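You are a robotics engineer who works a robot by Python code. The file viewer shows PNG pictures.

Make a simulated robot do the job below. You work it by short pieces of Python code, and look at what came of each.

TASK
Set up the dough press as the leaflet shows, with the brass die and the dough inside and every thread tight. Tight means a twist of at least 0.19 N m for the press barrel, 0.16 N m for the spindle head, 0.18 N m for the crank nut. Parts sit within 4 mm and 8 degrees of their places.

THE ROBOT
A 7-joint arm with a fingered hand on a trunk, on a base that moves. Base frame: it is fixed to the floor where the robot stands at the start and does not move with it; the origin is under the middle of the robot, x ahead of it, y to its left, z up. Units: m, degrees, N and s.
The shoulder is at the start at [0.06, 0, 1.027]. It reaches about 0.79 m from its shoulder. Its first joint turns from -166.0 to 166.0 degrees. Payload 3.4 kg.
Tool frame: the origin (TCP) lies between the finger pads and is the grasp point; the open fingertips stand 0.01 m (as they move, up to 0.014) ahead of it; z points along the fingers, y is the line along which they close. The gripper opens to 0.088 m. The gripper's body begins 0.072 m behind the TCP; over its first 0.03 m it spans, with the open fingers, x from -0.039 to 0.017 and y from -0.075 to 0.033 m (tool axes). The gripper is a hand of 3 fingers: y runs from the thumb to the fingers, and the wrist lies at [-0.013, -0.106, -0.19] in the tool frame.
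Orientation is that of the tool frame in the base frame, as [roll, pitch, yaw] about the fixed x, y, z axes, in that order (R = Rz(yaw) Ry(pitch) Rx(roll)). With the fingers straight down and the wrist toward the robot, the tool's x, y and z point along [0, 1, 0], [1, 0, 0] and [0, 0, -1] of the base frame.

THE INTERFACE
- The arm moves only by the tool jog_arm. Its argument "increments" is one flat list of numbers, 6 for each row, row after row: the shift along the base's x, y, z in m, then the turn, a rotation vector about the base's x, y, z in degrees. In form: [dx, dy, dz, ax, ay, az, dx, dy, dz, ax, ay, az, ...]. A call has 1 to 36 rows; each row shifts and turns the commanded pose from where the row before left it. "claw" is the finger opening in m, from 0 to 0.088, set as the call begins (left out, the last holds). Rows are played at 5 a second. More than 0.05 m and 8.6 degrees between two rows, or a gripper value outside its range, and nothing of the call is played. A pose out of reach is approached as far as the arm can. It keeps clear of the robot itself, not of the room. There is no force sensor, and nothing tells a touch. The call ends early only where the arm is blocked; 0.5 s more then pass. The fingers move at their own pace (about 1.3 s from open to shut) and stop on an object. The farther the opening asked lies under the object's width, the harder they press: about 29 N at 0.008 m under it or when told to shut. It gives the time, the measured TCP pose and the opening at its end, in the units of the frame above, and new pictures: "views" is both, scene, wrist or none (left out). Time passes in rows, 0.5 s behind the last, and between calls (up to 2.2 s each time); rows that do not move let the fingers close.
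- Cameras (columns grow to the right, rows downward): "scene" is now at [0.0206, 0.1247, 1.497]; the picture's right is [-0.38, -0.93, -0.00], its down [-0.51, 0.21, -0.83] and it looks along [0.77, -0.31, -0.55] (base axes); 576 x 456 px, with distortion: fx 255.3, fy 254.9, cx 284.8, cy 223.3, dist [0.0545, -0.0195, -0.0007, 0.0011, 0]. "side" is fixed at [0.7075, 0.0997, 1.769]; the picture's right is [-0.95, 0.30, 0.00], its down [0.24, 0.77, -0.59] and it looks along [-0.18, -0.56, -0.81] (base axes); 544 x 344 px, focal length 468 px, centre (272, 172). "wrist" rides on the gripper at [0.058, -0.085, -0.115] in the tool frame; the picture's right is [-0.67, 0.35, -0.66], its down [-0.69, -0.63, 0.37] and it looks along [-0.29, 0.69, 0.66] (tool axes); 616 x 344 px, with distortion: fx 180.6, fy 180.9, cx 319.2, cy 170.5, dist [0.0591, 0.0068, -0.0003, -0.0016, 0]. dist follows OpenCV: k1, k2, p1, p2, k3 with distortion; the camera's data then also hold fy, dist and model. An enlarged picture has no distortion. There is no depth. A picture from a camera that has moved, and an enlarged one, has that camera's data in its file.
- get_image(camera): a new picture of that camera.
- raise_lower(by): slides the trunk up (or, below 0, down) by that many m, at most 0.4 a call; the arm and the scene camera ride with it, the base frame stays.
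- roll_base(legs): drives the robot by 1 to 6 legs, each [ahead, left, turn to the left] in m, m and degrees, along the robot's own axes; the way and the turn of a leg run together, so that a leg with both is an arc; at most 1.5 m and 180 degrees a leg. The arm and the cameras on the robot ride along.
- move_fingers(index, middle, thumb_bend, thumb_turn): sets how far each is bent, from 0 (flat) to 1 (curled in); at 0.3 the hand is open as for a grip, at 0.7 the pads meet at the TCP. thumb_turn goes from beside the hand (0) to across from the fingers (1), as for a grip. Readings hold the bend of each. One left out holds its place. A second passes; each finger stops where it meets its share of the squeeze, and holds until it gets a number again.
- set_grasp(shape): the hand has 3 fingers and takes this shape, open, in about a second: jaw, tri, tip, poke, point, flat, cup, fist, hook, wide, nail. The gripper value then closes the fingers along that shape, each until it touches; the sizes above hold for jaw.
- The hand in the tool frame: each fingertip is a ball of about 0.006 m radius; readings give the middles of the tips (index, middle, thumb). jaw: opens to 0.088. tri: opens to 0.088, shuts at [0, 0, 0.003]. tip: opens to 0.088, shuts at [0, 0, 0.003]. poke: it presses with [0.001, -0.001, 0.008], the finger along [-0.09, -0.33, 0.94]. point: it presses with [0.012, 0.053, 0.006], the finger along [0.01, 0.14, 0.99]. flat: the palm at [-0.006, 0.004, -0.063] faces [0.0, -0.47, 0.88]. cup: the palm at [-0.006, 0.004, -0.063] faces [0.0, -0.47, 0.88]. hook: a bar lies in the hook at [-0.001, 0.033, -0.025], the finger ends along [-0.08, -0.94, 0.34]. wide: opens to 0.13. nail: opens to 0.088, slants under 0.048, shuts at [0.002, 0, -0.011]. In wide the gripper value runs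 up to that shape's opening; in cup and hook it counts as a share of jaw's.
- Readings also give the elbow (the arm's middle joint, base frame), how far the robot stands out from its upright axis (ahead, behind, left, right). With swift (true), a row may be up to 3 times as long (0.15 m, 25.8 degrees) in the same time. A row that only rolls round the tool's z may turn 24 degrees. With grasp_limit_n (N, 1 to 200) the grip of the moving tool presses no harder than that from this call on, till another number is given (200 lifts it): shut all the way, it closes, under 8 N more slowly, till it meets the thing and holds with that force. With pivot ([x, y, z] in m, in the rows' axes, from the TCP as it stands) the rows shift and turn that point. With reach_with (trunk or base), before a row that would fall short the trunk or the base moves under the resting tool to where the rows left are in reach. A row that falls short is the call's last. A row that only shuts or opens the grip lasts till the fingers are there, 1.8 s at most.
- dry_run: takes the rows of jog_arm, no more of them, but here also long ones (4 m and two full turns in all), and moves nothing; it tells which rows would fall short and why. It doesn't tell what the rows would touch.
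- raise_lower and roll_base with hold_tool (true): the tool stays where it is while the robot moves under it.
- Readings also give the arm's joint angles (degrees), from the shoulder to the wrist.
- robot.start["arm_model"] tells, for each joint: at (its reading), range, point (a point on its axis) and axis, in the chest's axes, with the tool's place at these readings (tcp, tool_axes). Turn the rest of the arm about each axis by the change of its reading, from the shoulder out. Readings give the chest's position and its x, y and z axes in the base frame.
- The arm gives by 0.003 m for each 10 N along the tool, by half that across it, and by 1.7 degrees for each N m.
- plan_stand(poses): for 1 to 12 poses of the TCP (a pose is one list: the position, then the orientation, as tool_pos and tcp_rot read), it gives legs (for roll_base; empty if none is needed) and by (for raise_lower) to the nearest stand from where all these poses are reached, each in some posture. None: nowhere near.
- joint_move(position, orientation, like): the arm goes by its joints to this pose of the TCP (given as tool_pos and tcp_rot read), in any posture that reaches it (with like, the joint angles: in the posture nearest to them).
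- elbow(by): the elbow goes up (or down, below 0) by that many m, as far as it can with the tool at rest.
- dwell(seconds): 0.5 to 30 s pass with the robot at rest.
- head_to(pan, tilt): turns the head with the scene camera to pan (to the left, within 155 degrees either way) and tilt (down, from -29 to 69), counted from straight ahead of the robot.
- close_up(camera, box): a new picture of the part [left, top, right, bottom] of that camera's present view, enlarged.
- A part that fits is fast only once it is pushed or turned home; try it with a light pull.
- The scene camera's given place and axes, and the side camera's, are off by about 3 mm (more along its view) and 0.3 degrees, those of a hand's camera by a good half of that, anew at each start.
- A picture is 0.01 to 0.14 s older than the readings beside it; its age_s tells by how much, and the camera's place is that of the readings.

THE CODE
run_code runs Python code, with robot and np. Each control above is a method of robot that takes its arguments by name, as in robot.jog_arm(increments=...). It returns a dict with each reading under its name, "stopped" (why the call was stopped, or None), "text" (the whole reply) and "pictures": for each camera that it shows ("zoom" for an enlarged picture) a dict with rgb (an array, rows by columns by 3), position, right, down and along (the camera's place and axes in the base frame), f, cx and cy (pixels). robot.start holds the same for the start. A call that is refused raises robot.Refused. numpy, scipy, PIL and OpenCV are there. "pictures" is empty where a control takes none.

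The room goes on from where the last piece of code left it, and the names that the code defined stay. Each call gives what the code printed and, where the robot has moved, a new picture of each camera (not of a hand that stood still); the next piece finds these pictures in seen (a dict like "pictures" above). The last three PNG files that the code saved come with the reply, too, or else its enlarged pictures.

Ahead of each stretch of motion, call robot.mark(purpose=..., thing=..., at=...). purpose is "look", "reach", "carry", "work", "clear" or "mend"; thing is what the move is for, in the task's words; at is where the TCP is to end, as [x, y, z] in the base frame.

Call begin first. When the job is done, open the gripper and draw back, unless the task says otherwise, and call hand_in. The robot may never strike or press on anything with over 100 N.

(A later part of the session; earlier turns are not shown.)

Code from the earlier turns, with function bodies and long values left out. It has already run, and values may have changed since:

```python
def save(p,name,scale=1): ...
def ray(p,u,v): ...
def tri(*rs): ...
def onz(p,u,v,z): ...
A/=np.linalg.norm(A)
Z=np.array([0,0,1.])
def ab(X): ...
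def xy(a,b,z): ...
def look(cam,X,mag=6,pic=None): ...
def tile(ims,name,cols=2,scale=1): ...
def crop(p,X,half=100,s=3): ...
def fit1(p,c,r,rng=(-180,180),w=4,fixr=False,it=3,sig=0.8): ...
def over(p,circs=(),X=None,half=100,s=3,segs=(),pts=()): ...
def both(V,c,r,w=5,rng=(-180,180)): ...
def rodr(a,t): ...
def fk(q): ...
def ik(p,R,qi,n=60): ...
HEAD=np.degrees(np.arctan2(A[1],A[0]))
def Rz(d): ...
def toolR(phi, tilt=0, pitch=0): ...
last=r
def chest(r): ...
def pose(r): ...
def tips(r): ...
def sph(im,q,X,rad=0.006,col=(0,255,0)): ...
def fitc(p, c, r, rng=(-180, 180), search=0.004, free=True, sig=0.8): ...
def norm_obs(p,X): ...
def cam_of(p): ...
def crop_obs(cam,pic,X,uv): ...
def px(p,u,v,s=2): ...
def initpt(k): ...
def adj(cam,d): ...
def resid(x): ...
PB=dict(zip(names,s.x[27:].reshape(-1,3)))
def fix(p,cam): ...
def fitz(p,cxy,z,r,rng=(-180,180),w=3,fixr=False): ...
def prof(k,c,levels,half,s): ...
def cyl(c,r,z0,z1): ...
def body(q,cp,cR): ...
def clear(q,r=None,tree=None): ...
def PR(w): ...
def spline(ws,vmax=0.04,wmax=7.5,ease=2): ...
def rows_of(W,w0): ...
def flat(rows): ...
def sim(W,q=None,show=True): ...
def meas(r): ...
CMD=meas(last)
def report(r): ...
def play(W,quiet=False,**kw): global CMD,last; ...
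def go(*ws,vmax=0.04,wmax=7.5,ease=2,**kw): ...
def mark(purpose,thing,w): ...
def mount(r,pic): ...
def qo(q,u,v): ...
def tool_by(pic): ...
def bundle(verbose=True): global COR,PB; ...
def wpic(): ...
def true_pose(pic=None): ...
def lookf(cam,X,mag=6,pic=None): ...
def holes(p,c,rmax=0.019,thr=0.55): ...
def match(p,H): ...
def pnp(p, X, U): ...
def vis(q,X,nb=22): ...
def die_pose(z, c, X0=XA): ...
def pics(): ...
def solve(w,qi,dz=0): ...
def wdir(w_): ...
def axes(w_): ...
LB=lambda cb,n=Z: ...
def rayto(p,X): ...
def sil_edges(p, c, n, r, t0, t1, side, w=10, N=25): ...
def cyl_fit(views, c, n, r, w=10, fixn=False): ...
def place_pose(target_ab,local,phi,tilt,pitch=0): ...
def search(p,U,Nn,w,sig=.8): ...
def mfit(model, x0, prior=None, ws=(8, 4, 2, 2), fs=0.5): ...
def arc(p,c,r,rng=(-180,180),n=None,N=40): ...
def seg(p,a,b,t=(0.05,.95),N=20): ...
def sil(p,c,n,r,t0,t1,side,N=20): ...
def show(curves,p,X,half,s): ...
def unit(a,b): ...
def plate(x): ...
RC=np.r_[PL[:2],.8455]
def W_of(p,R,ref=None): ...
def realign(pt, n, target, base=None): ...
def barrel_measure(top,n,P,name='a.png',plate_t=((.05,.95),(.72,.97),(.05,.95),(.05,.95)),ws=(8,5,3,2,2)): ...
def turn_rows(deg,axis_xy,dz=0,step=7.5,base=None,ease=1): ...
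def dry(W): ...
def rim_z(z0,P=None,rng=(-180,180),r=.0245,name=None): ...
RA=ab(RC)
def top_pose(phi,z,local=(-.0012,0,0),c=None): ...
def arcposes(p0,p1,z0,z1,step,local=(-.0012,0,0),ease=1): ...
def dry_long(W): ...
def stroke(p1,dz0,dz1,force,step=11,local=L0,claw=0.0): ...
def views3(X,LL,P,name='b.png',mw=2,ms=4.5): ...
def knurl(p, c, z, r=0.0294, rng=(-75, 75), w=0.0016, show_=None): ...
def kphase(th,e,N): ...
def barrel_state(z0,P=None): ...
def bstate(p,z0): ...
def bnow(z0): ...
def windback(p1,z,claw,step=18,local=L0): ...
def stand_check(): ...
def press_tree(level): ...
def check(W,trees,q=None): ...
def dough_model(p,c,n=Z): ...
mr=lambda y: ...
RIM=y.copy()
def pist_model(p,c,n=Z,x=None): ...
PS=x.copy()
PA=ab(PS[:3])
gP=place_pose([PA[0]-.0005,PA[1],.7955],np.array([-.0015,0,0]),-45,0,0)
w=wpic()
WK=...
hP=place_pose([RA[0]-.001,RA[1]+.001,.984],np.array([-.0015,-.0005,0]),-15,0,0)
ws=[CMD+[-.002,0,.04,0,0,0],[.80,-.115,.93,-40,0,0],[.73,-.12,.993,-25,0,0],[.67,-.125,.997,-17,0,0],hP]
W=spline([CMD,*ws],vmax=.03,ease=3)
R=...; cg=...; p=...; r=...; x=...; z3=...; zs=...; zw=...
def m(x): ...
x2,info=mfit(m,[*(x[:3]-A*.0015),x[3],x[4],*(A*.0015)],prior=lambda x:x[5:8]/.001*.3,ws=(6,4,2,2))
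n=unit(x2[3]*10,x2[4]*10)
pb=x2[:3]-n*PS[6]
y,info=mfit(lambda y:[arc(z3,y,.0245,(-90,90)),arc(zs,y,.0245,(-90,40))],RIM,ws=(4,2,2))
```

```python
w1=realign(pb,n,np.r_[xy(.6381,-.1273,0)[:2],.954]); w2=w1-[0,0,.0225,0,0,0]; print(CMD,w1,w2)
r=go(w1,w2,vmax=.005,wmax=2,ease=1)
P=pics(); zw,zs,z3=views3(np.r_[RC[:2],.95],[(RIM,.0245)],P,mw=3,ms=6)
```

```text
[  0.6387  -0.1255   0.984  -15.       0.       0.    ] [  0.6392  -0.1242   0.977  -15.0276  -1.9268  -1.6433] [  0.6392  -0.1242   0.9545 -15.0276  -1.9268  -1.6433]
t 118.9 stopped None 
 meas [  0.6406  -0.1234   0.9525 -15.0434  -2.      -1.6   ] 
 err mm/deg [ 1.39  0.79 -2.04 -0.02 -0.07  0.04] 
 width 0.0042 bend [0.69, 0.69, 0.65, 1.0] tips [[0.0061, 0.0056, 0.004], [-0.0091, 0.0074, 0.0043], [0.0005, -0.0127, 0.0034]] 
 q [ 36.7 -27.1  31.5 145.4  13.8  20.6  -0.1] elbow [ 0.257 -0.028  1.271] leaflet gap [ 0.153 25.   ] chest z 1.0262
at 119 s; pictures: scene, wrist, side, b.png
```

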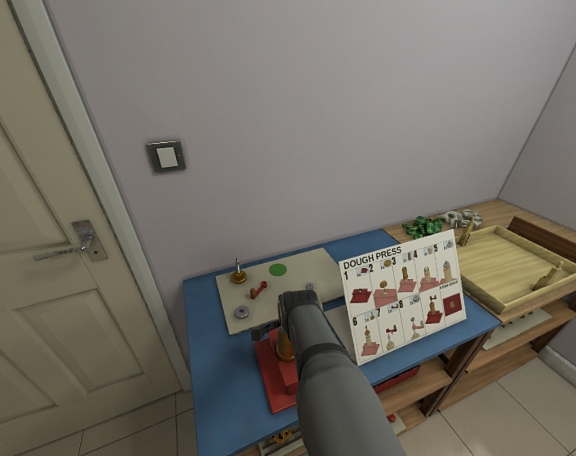

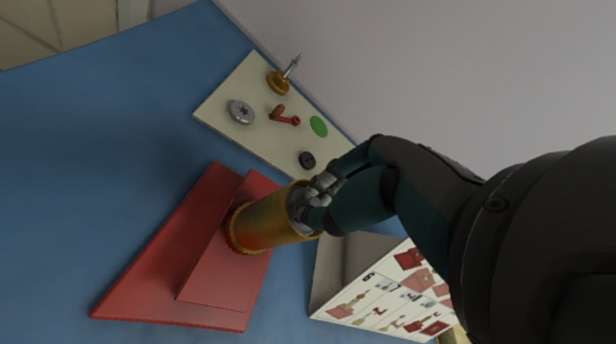

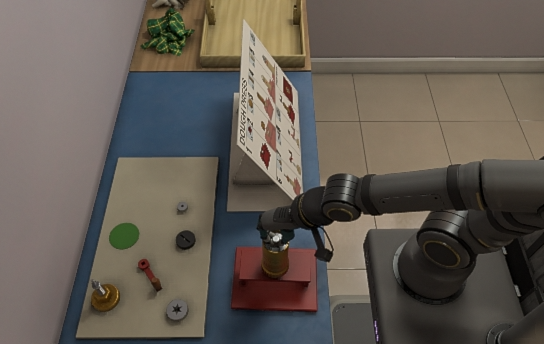

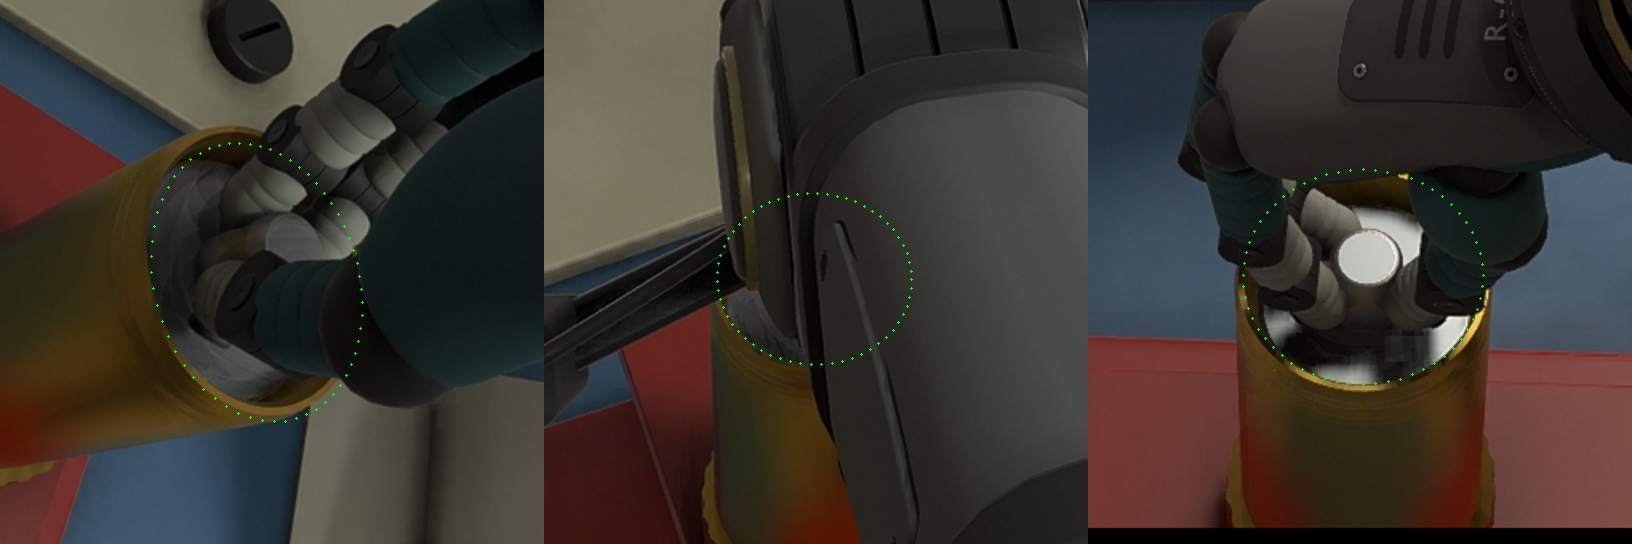

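```python
mark('clear','piston',CMD)
r=play([CMD,CMD+[0,0,.001,0,0,0]],claw=0.019)
P=pics(); zw,zs,z3=views3(np.r_[RC[:2],.945],[(RIM,.0245),(np.r_[RIM[:2],.9440],.0067)],P,mw=3,ms=6)
HS=lookf('side',xy(1.011,-.078,.82),6,P['side']); HC=lookf('scene',xy(1.011,-.078,.82),6,P['scene']); HW=fix(WK['head'],'wrist')
c=xy(1.0115,-.0795,0)
LV=[(.7705,.030),(.785,.030),(.803,.0175),(.8465,.009),(.8745,.003)]
tile([over(z,[(c+Z*a,b) for a,b in LV],X=c+Z*.82,half=(110,150),s=3.3) for z in (HS,HC)],'a.png'); save(HW,'c.png',2)
```

```text
t 120.5 stopped None 
 meas [  0.6411  -0.1237   0.9537 -15.0434  -2.2     -1.6   ] 
 err mm/deg [ 1.89  0.53 -1.84 -0.02 -0.27  0.04] 
 width 0.0195 bend [0.61, 0.62, 0.61, 1.0] tips [[0.0045, 0.0163, 0.0038], [-0.0087, 0.0148, 0.0031], [0.0003, -0.0156, 0.002]] 
 q [ 36.7 -27.   31.5 145.3  13.7  20.7  -0.1] elbow [ 0.256 -0.032  1.27 ] leaflet gap [ 0.154 25.   ] chest z 1.0262
at 120 s; pictures: scene, wrist, side, b.png, a.png, c.png
```

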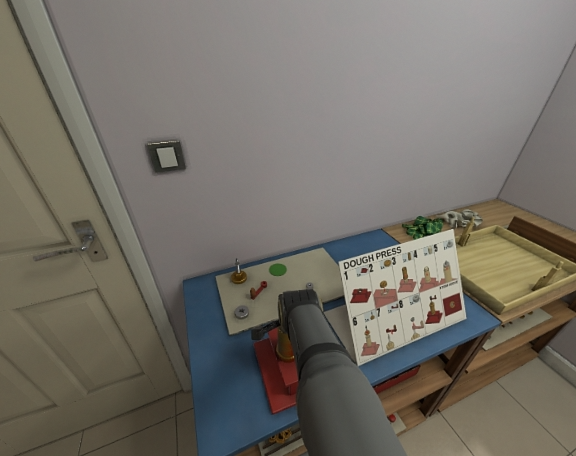

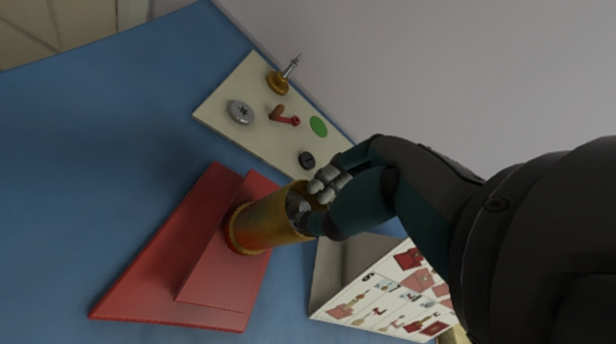

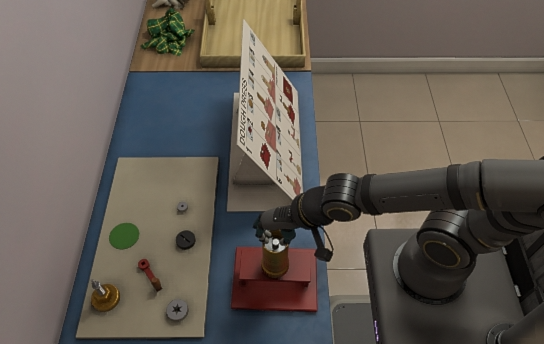

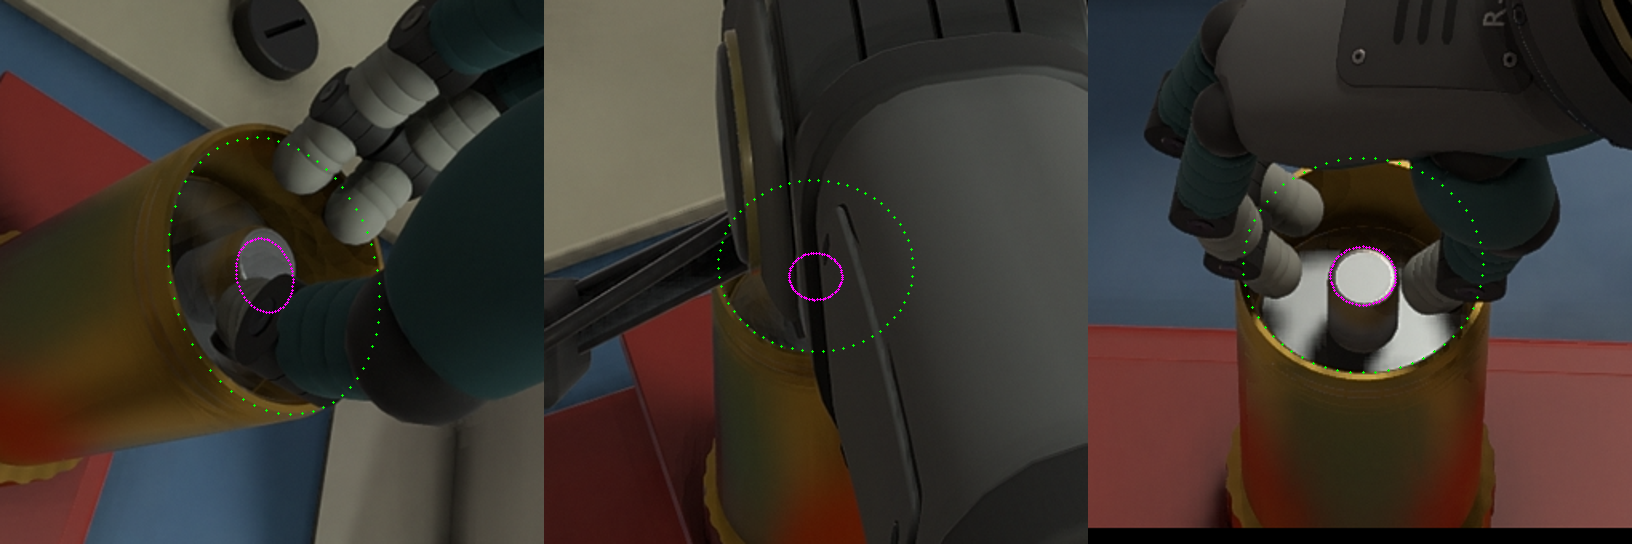

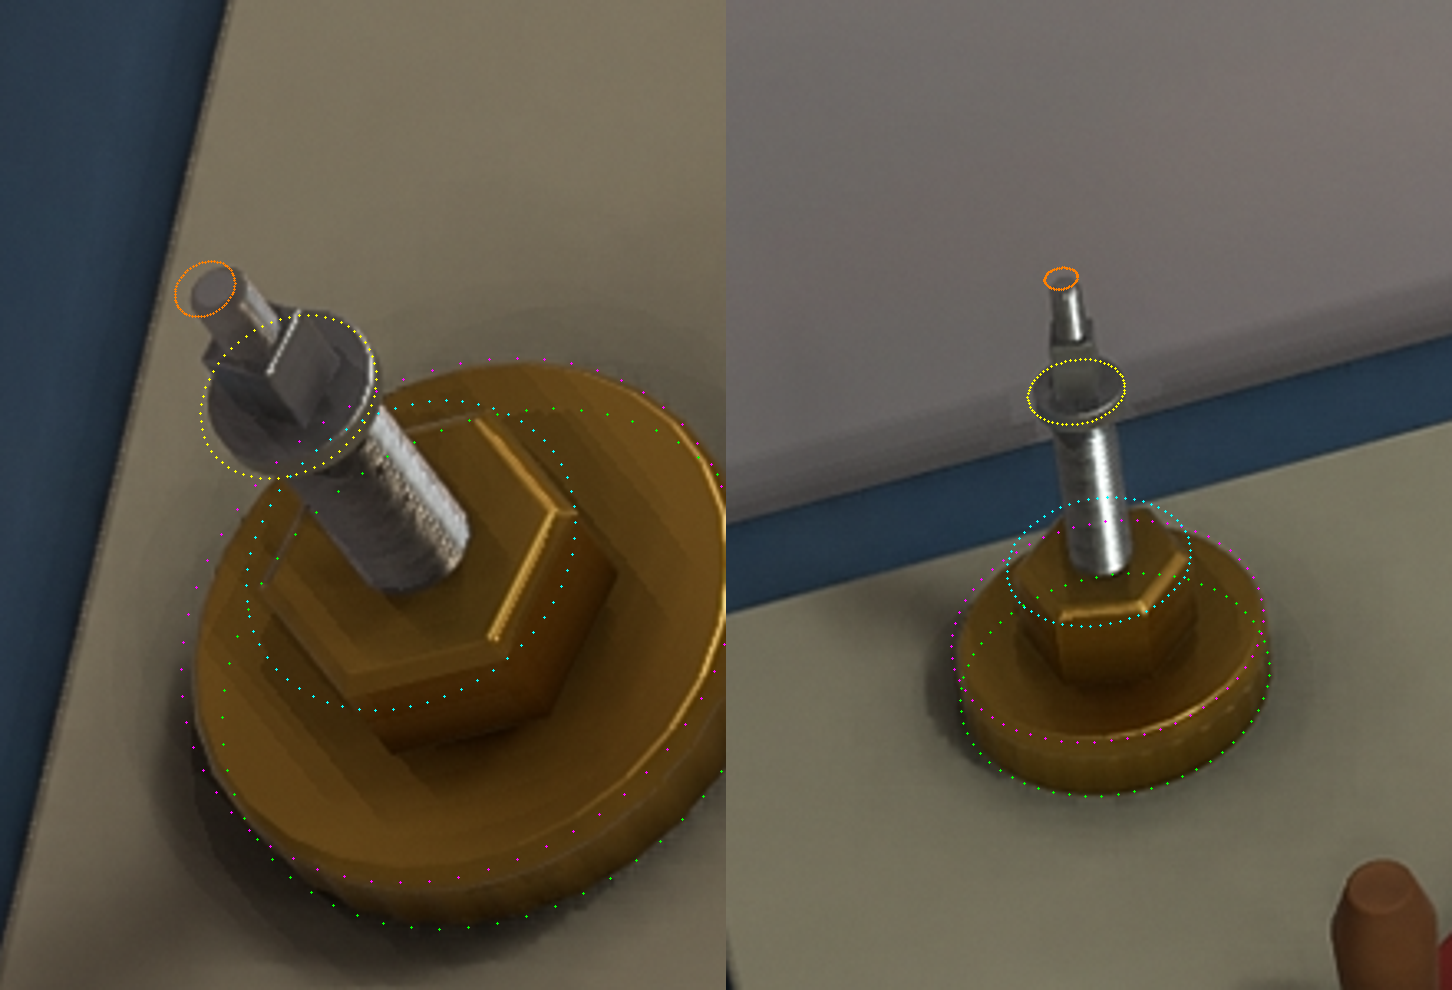

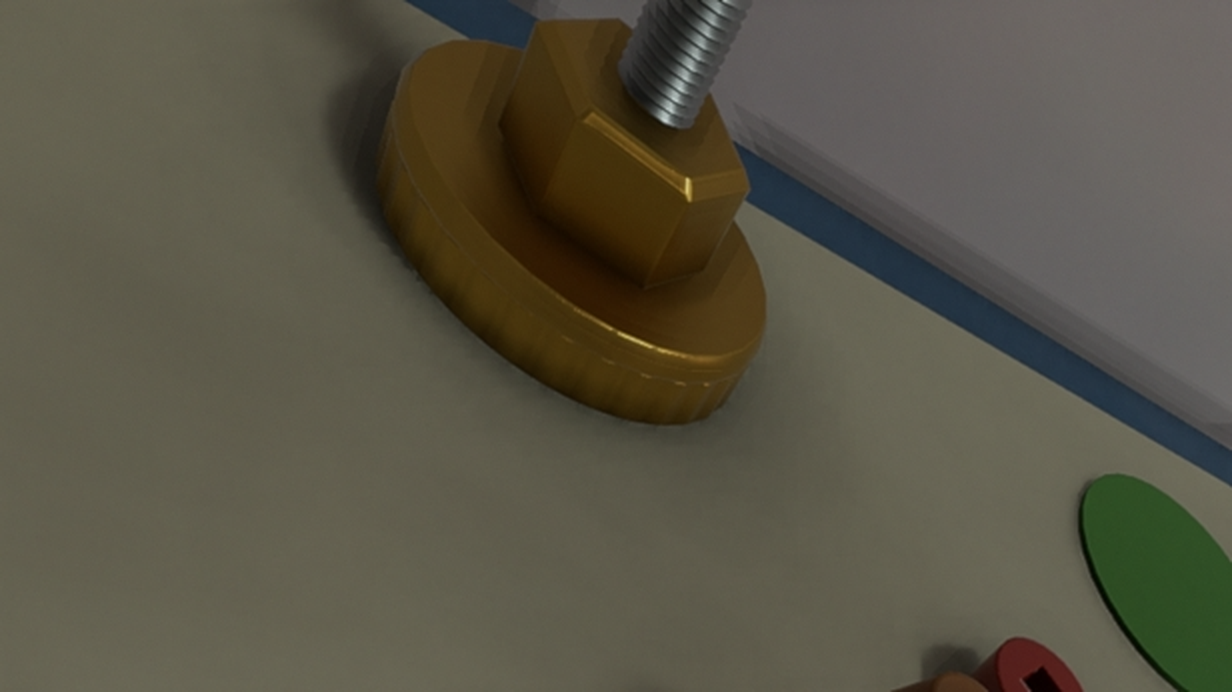

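```python
qS=crop(HS,c+Z*.82,(110,150),3.3); qC=crop(HC,c+Z*.82,(110,150),3.3)
for nm,(u,v),zz in [('hex top v',(577,513),.802),('hex top v',(499,652),.802),('hex top v',(352,692),.802),('hex top v',(259,592),.802),('hex bot',(617,574),.785),('hex bot',(549,714),.785),('hex bot',(390,752),.785),
   ('sq top',(299,312),.861),('sq top',(270,376),.861),('sq top',(202,359),.861),('sq bot',(307,432),.849),('sq bot',(339,360),.849)]:
    X=ab(onz(qS,u,v,zz)); d=X[:2]-[1.0108,-.0795]; print(nm,X,np.hypot(*d).round(4),np.degrees(np.arctan2(d[1],d[0])).round(1))
def frame(n,yaw):
    e1=Rz(HEAD+yaw)[:,0]; e1=e1-n*(e1@n); e1/=np.linalg.norm(e1); return e1,np.cross(n,e1)
def poly(c,n,yaw,r,k): 
    e1,e2=frame(n,yaw); return [c+r*(np.cos(2*np.pi*i/k)*e1+np.sin(2*np.pi*i/k)*e2) for i in range(k)]
def m(x):
    c=np.r_[x[:2],.7705]; out=[]
    for p in (HS,HC):
        out+=[arc(p,c+Z*x[2],x[3],(-80,80)),arc(p,c+Z*x[4],x[5],(-140,140) if p is HC else (-120,100)),sil(p,c,Z,x[6],.042,.066,-1),sil(p,c,Z,x[6],.042,.066,1),arc(p,c+Z*x[7],x[8],(-180,180)),arc(p,c+Z*x[9],x[10],(-180,180))]
    return out
x,info=mfit(m,[*xy(1.0108,-.0795,0)[:2],0,.0297,.0148,.0288,.006,.0775,.0086,.1035,.0025],ws=(4,3,2,2)); print(ab(np.r_[x[:2],0]),x[2:],info); HD=x.copy()
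tile([show(m(x),z,c+Z*.82,(125,150),3) for z in (HS,HC)],'a.png')
```

```text
hex top v [ 0.9948 -0.0844  0.802 ] 0.0168 -162.8
hex top v [ 1.0001 -0.0688  0.802 ] 0.0151 135.0
hex top v [ 1.0151 -0.0644  0.802 ] 0.0157 74.2
hex top v [ 1.0276 -0.0757  0.802 ] 0.0172 12.8
hex bot [ 0.9951 -0.0842  0.785 ] 0.0164 -163.3
hex bot [ 0.9994 -0.0683  0.785 ] 0.016 135.4
hex bot [ 1.016  -0.0641  0.785 ] 0.0162 71.5
sq top [ 1.0067 -0.0827  0.861 ] 0.0052 -141.9
sq top [ 1.0082 -0.0757  0.861 ] 0.0046 124.7
sq top [ 1.0156 -0.0776  0.861 ] 0.0052 21.3
sq bot [ 1.0078 -0.0746  0.849 ] 0.0058 121.6
sq bot [ 1.0061 -0.0825  0.849 ] 0.0056 -147.6
[ 1.0108 -0.0798  0.    ] [0.0002 0.0297 0.0152 0.0289 0.006  0.0785 0.0082 0.1022 0.0028] [(35, 0.26), (37, 0.43), (19, 0.0), (18, 0.12), (31, 0.26), (33, 0.23), (33, 0.01), (34, 0.72), (0, None), (17, 0.25), (34, 0.23), (31, 0.5)]
at 120 s; pictures: a.png
```

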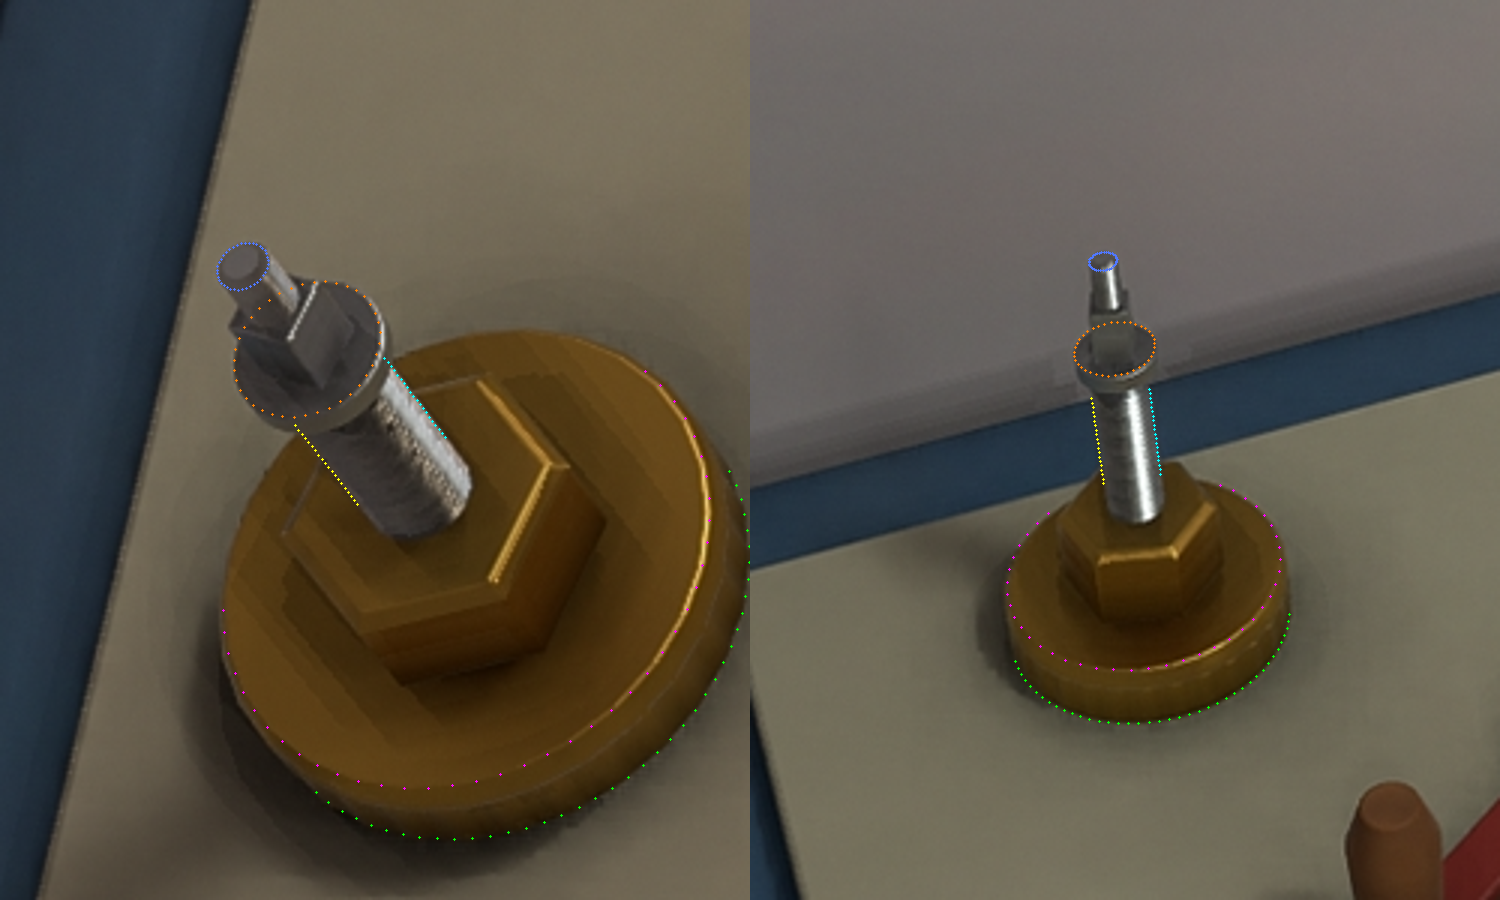

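```python
HA=ab(np.r_[HD[:2],0]); TH,PH=10,-4
phiH=182-wdir([0,0,0,0,TH,PH])[0]
gH=place_pose([HA[0]-.001,HA[1],.8365],np.array([-.0015,-.001,.003]),phiH,TH,PH); print(gH,wdir(gH))
ws=[CMD+[.002,0,.028,0,0,0],[.78,-.11,.975,-17,3,-2],[.95,-.085,.925,phiH,TH,PH],gH+[-.002,0,.05,0,0,0],gH]
W=spline([CMD,*ws],vmax=.035,ease=3); qs=check(W,[press_tree(0)]); print(W[-7:,:3])
```

```text
[  1.0109  -0.0792   0.8398 -18.4749  10.      -4.    ] (np.float64(182.0), np.float64(0.12701997424644051), np.float64(0.17711839583293879))
17 q end [ 13.  76.  45.  37. -67.  39.  48.] leaflet (0.135, 7, 16) obst (0.065, 5, 16) every row is in reach
[[ 0.9229 -0.0885  0.9361]
 [ 0.9536 -0.0846  0.9235]
 [ 0.9845 -0.0814  0.911 ]
 [ 1.0089 -0.0792  0.8899]
 [ 1.0105 -0.0792  0.8649]
 [ 1.0108 -0.0792  0.8481]
 [ 1.0109 -0.0792  0.8398]]
at 120 s; pictures: scene, wrist, side
```

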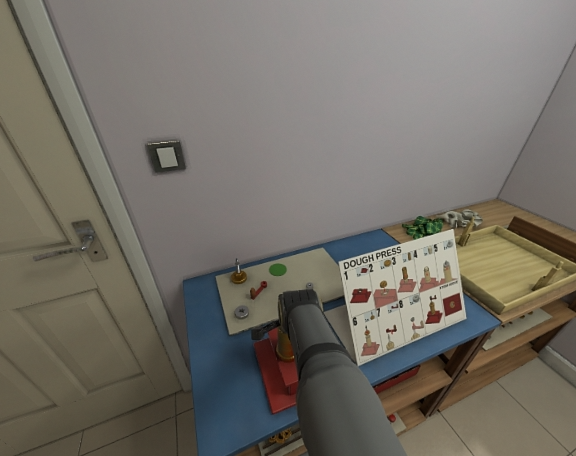

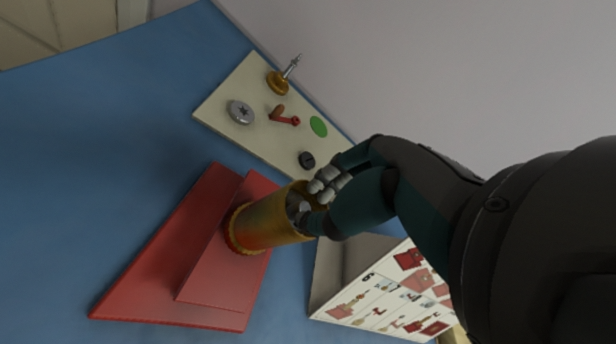

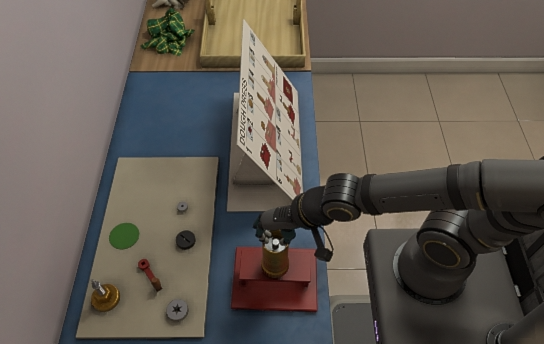

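```python
mark('clear','piston',CMD+[.002,0,.025,0,0,0]); r=go(CMD+[.002,0,.025,0,0,0],vmax=.02,ease=1,quiet=True)
ws=[[.78,-.11,.98,-17,3,-2],[.95,-.085,.928,phiH,TH,PH],gH+[-.002,0,.052,0,0,0],gH]
W=spline([CMD,*ws],vmax=.035,ease=3); mark('reach','spindle head',gH)
r=play(W,claw=0.036)
def head_model(p,c,n=Z,parts=(0,1,2,3,4,5),rng=None):
    x=HD; L=[arc(p,c+n*x[2],x[3],(-80,80),n),arc(p,c+n*x[4],x[5],rng or (-110,110),n),sil(p,c,n,x[6],.038,.056,-1),sil(p,c,n,x[6],.038,.056,1),arc(p,c+n*x[7],x[8],(-180,180),n),arc(p,c+n*x[9],x[10],(-180,180),n)]
    return [L[i] for i in parts]
P=pics(); w=P['wrist']; p,R=tool_by(w); hc=np.r_[HD[:2],.7705]; zw=lookf('wrist',hc+Z*.055,2.6,w)
x,info=mfit(lambda x:head_model(zw,x,Z,(0,1,4,5)),hc,ws=(12,8,4,2)); print(ab(x),info,'rod in tool',R.T@(x+Z*.066-p))
z3=lookf('side',np.r_[RIM[:2],.94],6,P['side']); zs=lookf('scene',np.r_[RIM[:2],.94],6,P['scene'])
tile([show(head_model(zw,x),zw,hc+Z*.055,(240,170),2.2)],'a.png',1); tile([over(z,[(RIM,.0245),(np.r_[RIM[:2],.9440],.0067)],half=130,s=2) for z in (z3,zs)],'b.png')
```

```text
t 126.7 stopped None 
 meas [  1.012   -0.0801   0.8388 -18.2434   9.9     -3.9   ] 
 err mm/deg [ 1.14 -0.91 -0.98  0.23 -0.1   0.1 ] 
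 width 0.0351 bend [0.54, 0.54, 0.54, 1.0] tips [[0.0041, 0.0235, 0.0046], [-0.0097, 0.0236, 0.0033], [-0.0001, -0.024, 0.0025]] 
 q [ 10.9  76.3  40.5  35.1 -60.9  38.   45.6] elbow [ 0.577 -0.126  1.065] leaflet gap [0.139 7.   ] chest z 1.0271
[ 1.0106 -0.0777  0.7738] [(31, 0.33), (31, 1.0), (30, 1.25), (28, 0.47)] rod in tool [ 0.0019 -0.0022  0.0015]
at 127 s; pictures: scene, wrist, side, a.png, b.png
```

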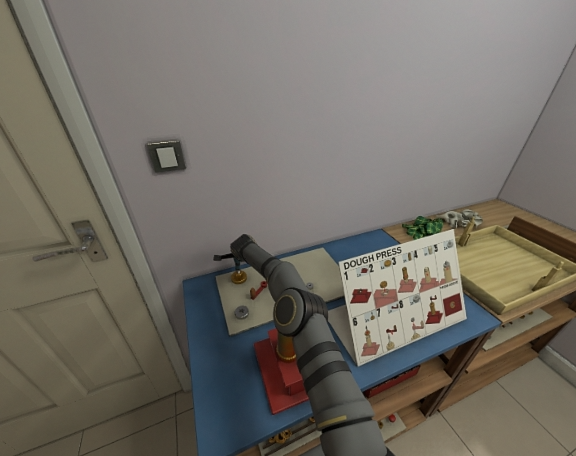

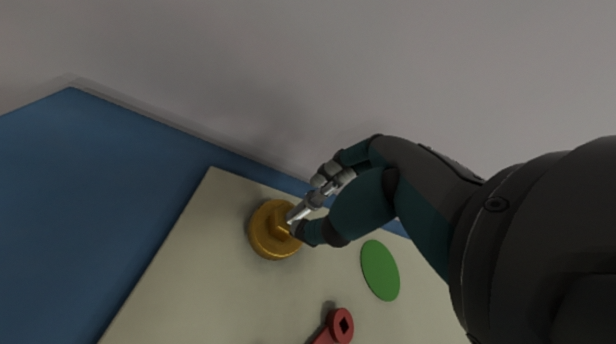

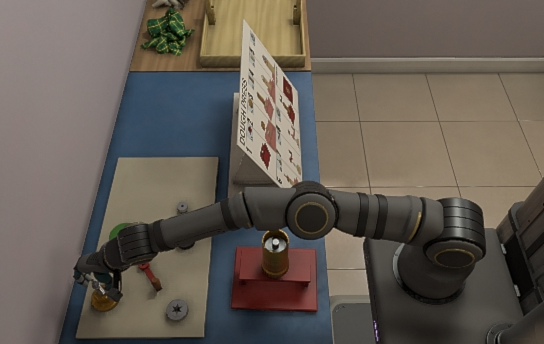

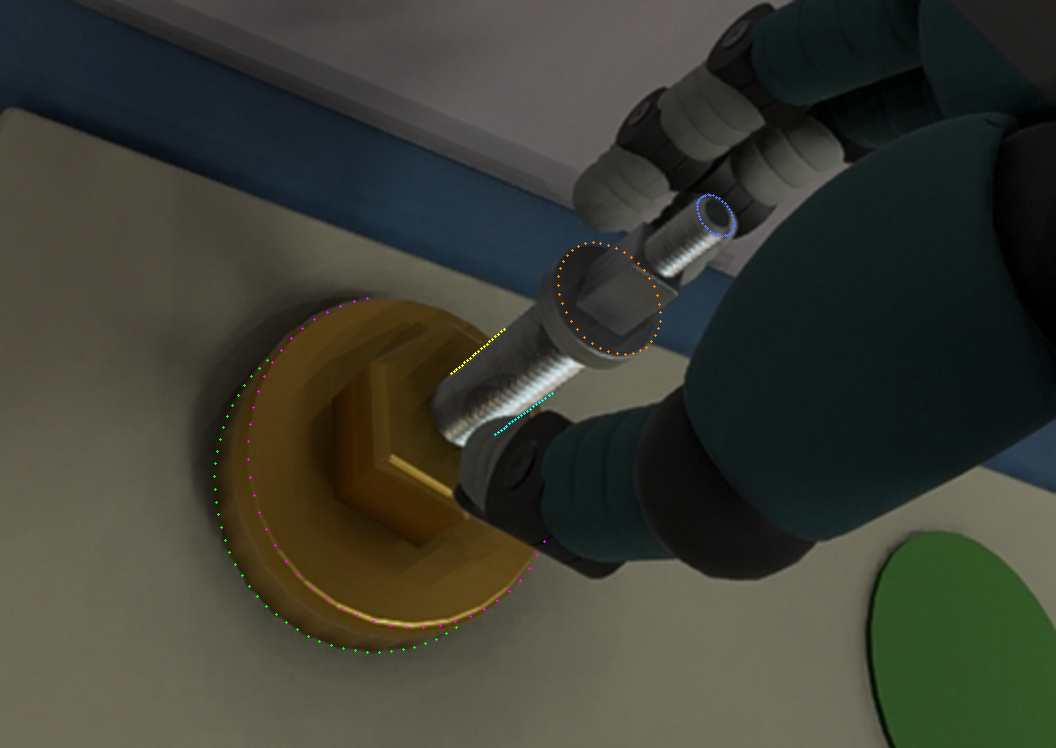

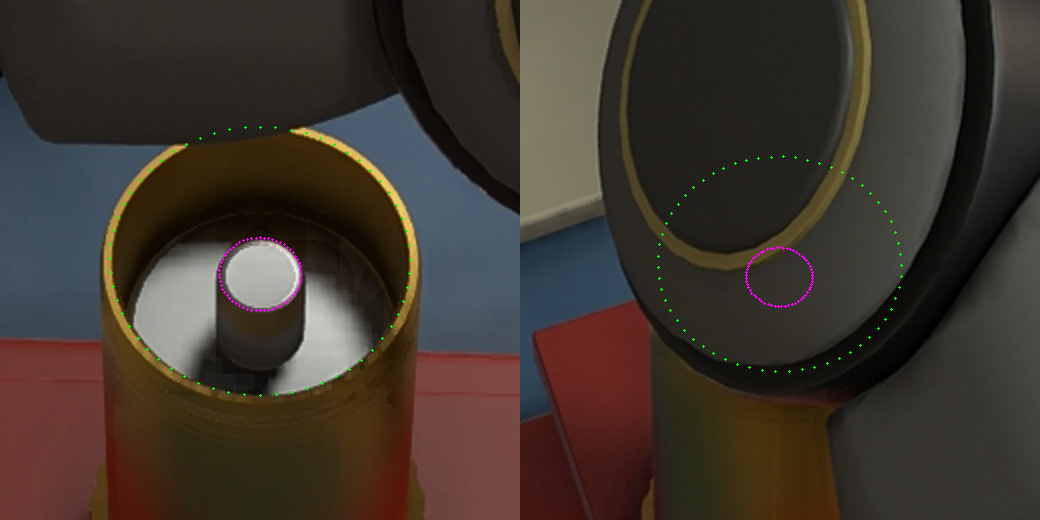

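```python
tp=np.array(last['fingertips'])@R.T+p; X=hc+Z*.066
zs=lookf('scene',X,6,P['scene']); z3=lookf('side',X,6,P['side']); ims=[]
for z,h in ((zs,60),(z3,120)):
    q=crop(z,X,h,600/(2*h)); im=show(head_model(z,hc),z,X,h,600/(2*h)); ims.append(sph(im,q,tp,col=(255,255,255)))
tile(ims,'a.png')
def m(x): return head_model(zw,x[:3],Z,(0,1))+[arc(zw,x[:3]+Z*x[3],x[4]),arc(zw,x[:3]+Z*x[5],x[6]),sil(zw,x[:3],Z,x[7],.038,.066,-1),sil(zw,x[:3],Z,x[7],.05,.066,1)]
x2,info=mfit(m,[*x,HD[7],HD[8],HD[9],HD[10],.005],ws=(6,4,2)); print(ab(x2[:3]),x2[3:],info,R.T@(x2[:3]+Z*.066-p),true_pose(w))
```

```text
[ 1.0106 -0.0776  0.7738] [0.0774 0.0082 0.1029 0.0021 0.0057] [(33, 0.29), (33, 0.85), (35, 0.28), (39, 0.19), (14, 0.24), (19, 0.03)] [ 0.0021 -0.0022  0.0014] [  1.0119  -0.0804   0.841  -18.2912  10.0299  -3.9599]
at 127 s; pictures: a.png
```

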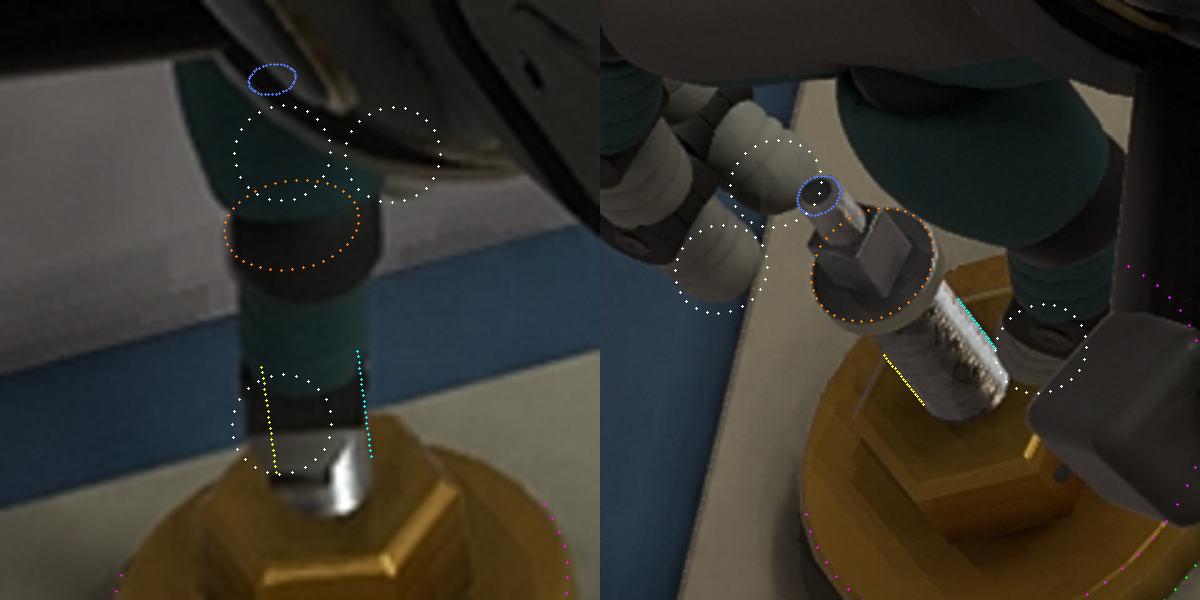

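```python
w_=CMD.copy(); w_[:3]+=ab(toolR(*CMD[3:])[:,0])*[1,1,0]*.003
r=play([w_],quiet=True); r=play([CMD,CMD],claw=0.0,grasp_limit_n=18)
HD[6]=.0057
P=pics(); w=P['wrist']; p,R=tool_by(w); zw=lookf('wrist',hc+Z*.055,2.6,w)
def hm(z,c,n): return head_model(z,c,n,(0,1))+[arc(z,c+n*.0774,.0082,n=n),arc(z,c+n*.1029,.0021,n=n)]
x,info=mfit(lambda y:hm(zw,y[:3],unit(y[3]*10,y[4]*10)),[*x2[:3],0,0],ws=(14,8,4,2)); n=unit(x[3]*10,x[4]*10); print(ab(x[:3]),ab(n),info,'rod in tool',R.T@(x[:3]+n*.066-p))
HT=R.T@(x[:3]-p); HN=R.T@n
tile([show(hm(zw,x[:3],n),zw,hc+Z*.055,(240,170),2.2)],'a.png',1)
```

```text
t 129.7 stopped None 
 meas [  1.0131  -0.0767   0.8389 -18.1434   9.9     -3.8   ] 
 err mm/deg [ 1.24 -0.35 -0.88  0.33 -0.1   0.2 ] 
 width 0.0029 bend [0.7, 0.71, 0.65, 1.0] tips [[0.0027, 0.0044, 0.0048], [-0.0099, 0.0045, 0.002], [0.0003, -0.0121, 0.0021]] 
 q [ 10.2  76.8  40.6  33.8 -60.7  38.7  45.1] elbow [ 0.579 -0.125  1.065] leaflet gap [0.142 7.   ] chest z 1.0271
[ 1.0114 -0.0801  0.7722] [0.0386 0.0016 0.9993] [(27, 0.37), (29, 0.67), (15, 1.26), (26, 0.37)] rod in tool [-0.0025  0.0015  0.0022]
at 130 s; pictures: scene, wrist, side, a.png
```

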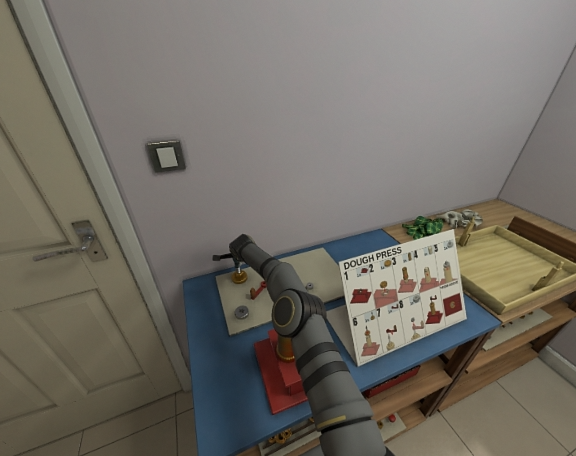

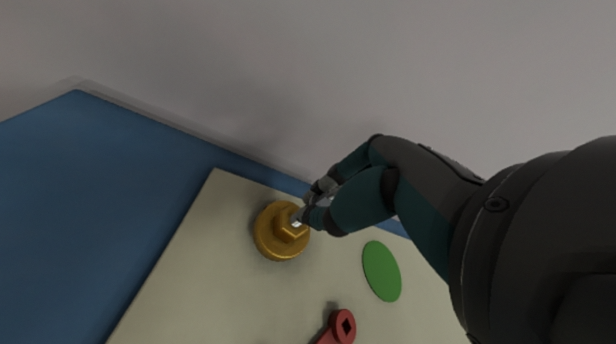

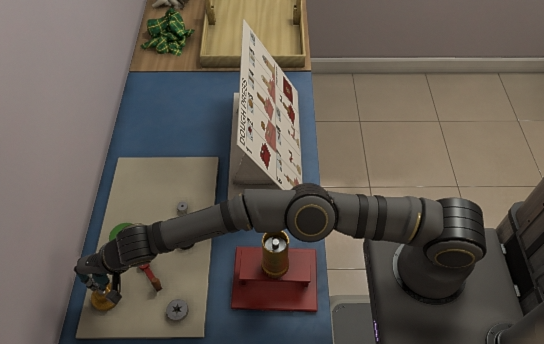

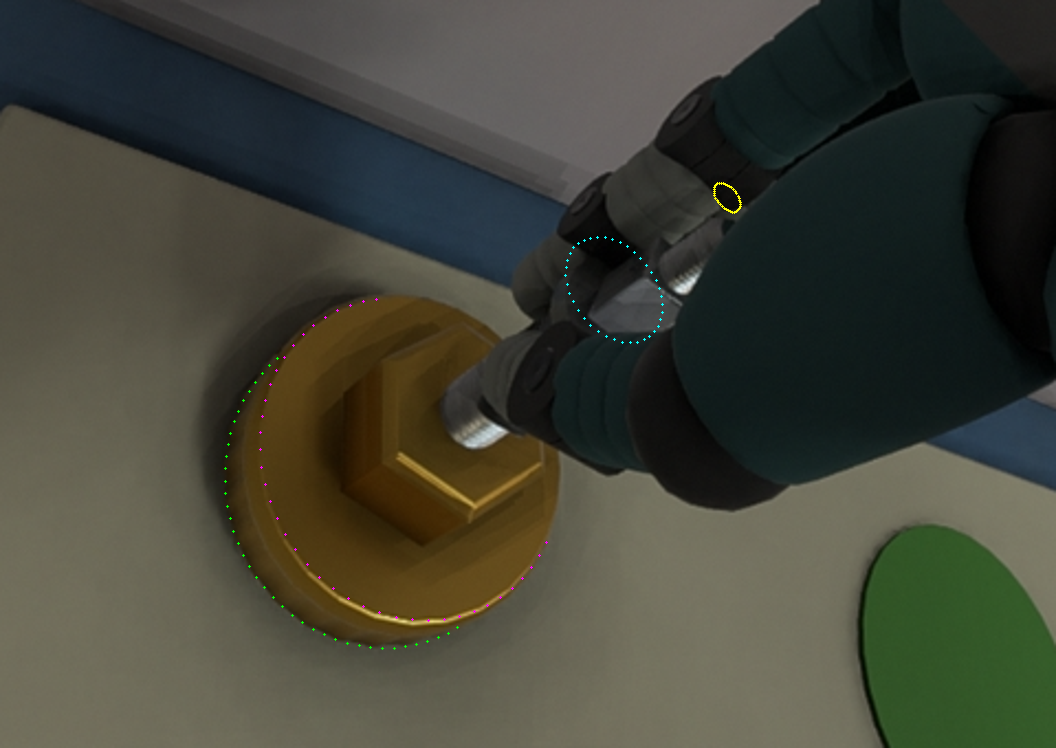

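```python
Rg=toolR(*CMD[3:]); HN=Rg.T@Z; HT=Rg.T@(hc-PR(CMD)[0]-xy(.001,-.002,-.001))
hH=place_pose([.6381,-.1273,.9615],HT,phiH+22.5,TH,PH); print(hH)
ws=[CMD+[-.004,0,.045,0,0,0],[.93,-.09,.955,-12,TH,PH],[.80,-.11,1.025,-3,TH,PH],[.70,-.122,1.042,2,TH,PH],hH]
W=spline([CMD,*ws],vmax=.028,ease=3); qs=check(W,[press_tree(0)]); print(vis(qs[-1],np.r_[RC[:2],.96]))
mark('carry','spindle head',hH-[0,0,.015,0,0,0]); r=play(W)
P=pics(); p,R=tool_by(P['wrist']); cg=p+R@HT
zw=lookf('wrist',cg+Z*.04,2.6,P['wrist']); zs=lookf('scene',cg+Z*.04,5,P['scene']); z3=lookf('side',cg+Z*.04,5,P['side'])
tile([show(hm(z,cg,Z)+[arc(z,RIM,.0245)],z,cg+Z*.04,(130,170),2) for z in (zw,zs,z3)],'a.png',3)
```

```text
[ 0.6394 -0.1252  1.0298  4.0251 10.     -4.    ]
20 q end [133.  48. 133. 136. -34.  41.  16.] leaflet (0.142, 7, 0) obst (0.074, 5, 0) every row is in reach
[(0.001, 22), (0.064, 23)]
t 135.2 stopped None 
 meas [ 0.6409 -0.1252  1.0276  4.1566  9.9    -3.8   ] 
 err mm/deg [ 1.5  -0.01 -2.18  0.13 -0.1   0.2 ] 
 width 0.0 bend [0.74, 0.64, 0.7, 1.0] tips [[0.0036, -0.0068, 0.0007], [-0.0104, 0.009, 0.0061], [-0.004, -0.0066, 0.0018]] 
 q [128.   50.8 130.6 135.6 -40.7  42.8  21.6] elbow [ 0.225 -0.264  1.212] leaflet gap [ 0.167 25.   ] chest z 1.0274
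at 135 s; pictures: scene, wrist, side, a.png
```

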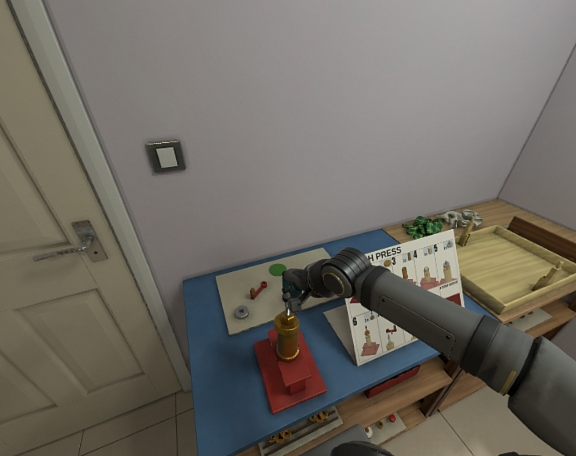

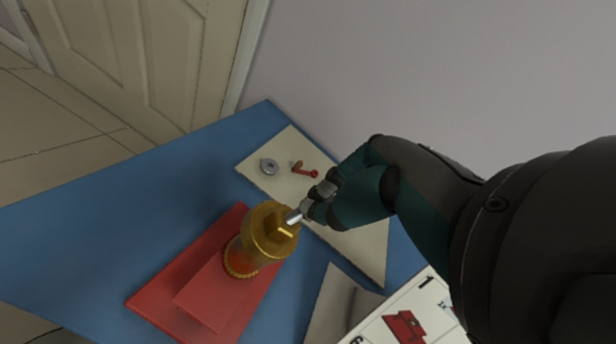

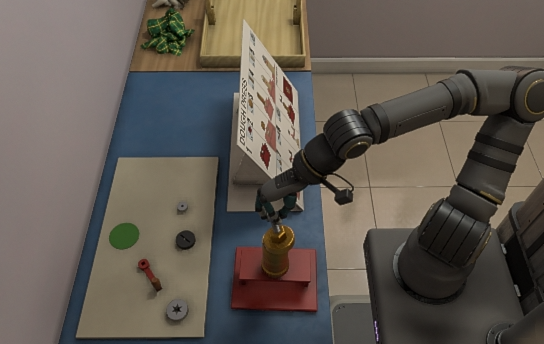

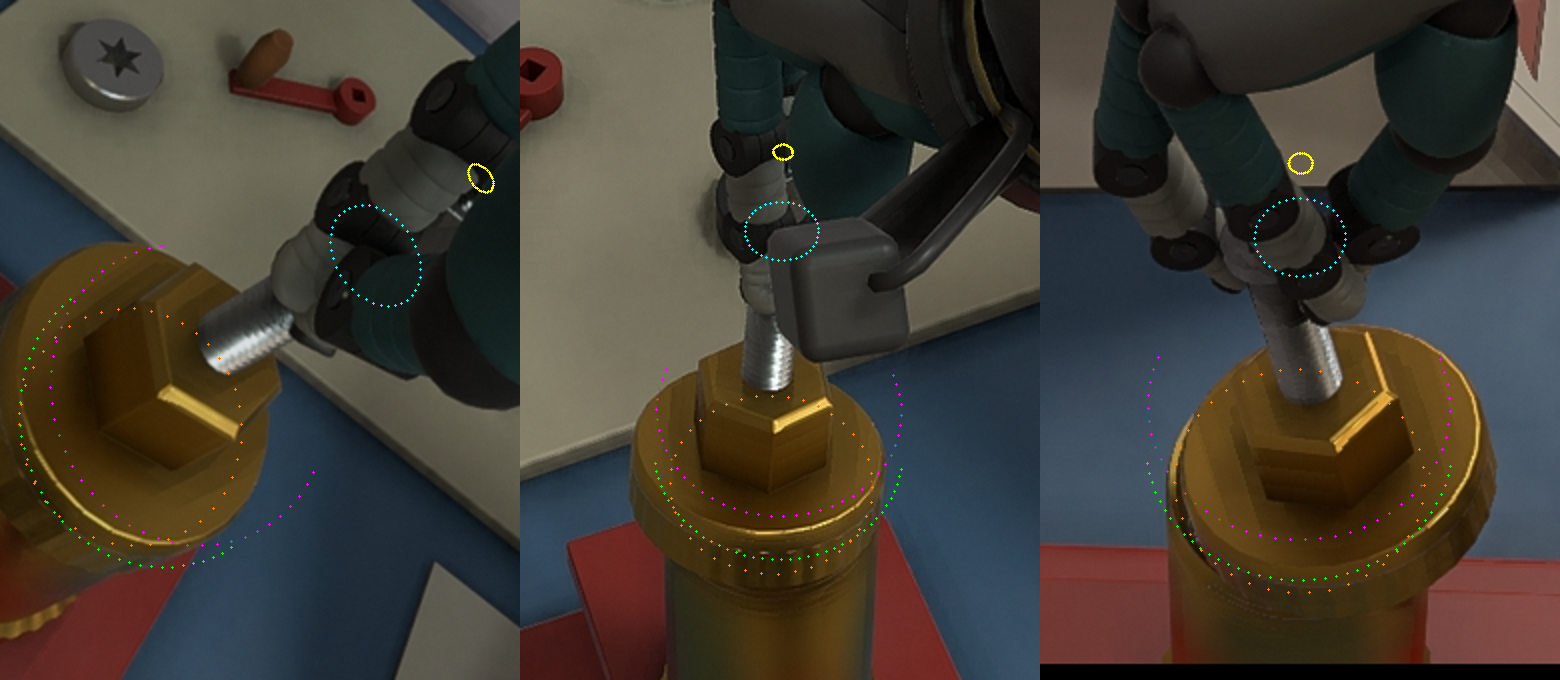

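```python
Xc=cg+Z*.04; qw,qs_,q3=[crop(z,Xc,(130,170),2) for z in (zw,zs,z3)]
a1,e=tri(ray(q3,1310-1040,382),ray(qs_,767-520,372)); print(ab(a1),e)
n0=xy(.19,-.04,1);n0/=np.linalg.norm(n0); c0=a1-n0*.032
def hexm(z,c,n,yaw,edges_=None):
    T=poly(c+n*.0152,n,yaw,.0165,6); U=poly(c+n*.0305,n,yaw,.0165,6); out=[]
    for i in range(6):
        mid=(T[i]+T[(i+1)%6])/2; nn=mid-(c+n*.0152); v=z['position']-mid
        if nn@v/np.linalg.norm(nn)/np.linalg.norm(v)>.15: out+=[seg(z,T[i],T[(i+1)%6],(.1,.9),8)]
    return out
def m(x):
    c=x[:3]; n=unit(x[3]*10,x[4]*10); d=x[5:8]
    return head_model(z3,c,n,(0,1),(-150,150))+[sil(z3,c,n,.0057,.036,.052,-1),sil(z3,c,n,.0057,.036,.045,1)]+head_model(zs,c,n,(0,1))+[sil(zs,c,n,.0057,.036,.052,-1),sil(zs,c,n,.0057,.034,.04,1)]+head_model(zw,c+d,n,(0,1),(-110,110))+[sil(zw,c+d,n,.0057,.036,.052,-1),sil(zw,c+d,n,.0057,.036,.052,1)]
x,info=mfit(m,[*c0,n0[0]/10,n0[1]/10,0,0,0],prior=lambda x:x[5:8]/.001*.5,ws=(12,8,5,3,2)); n=unit(x[3]*10,x[4]*10); print(ab(x[:3]),ab(n),np.degrees(np.arccos(n[2])),ab(x[5:8]),info)
print('lowest',x[2]-.0297*np.sqrt(1-n[2]**2),'flange in tool',R.T@(x[:3]+n*.0755-p),'axis in tool',R.T@n)
tile([show(m(x)+hm(z,x[:3],n)[2:],z,Xc,(130,170),2) for z in (zw,zs,z3)],'a.png',3)
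zz=lookf('wrist',p,4,P['wrist']); save(zz,'b.png',1.6)
```

```text
[ 0.6366 -0.1249  0.9935] [0.00036452619639121584, 0.00036452619639127266]
[ 0.6294 -0.1193  0.9602] [ 0.2073 -0.1573  0.9656] 15.082838673489077 [ 0.0012 -0.0001  0.0007] [(35, 0.39), (29, 0.68), (18, 1.18), (20, 0.07), (36, 0.22), (38, 0.35), (18, 0.63), (20, 0.08), (38, 0.23), (39, 0.77), (18, 0.72), (19, 0.02)]
lowest 0.952521484061778 flange in tool [-0.0039  0.005  -0.004 ] axis in tool [-0.003   0.2601 -0.9656]
at 135 s; pictures: a.png, b.png
```

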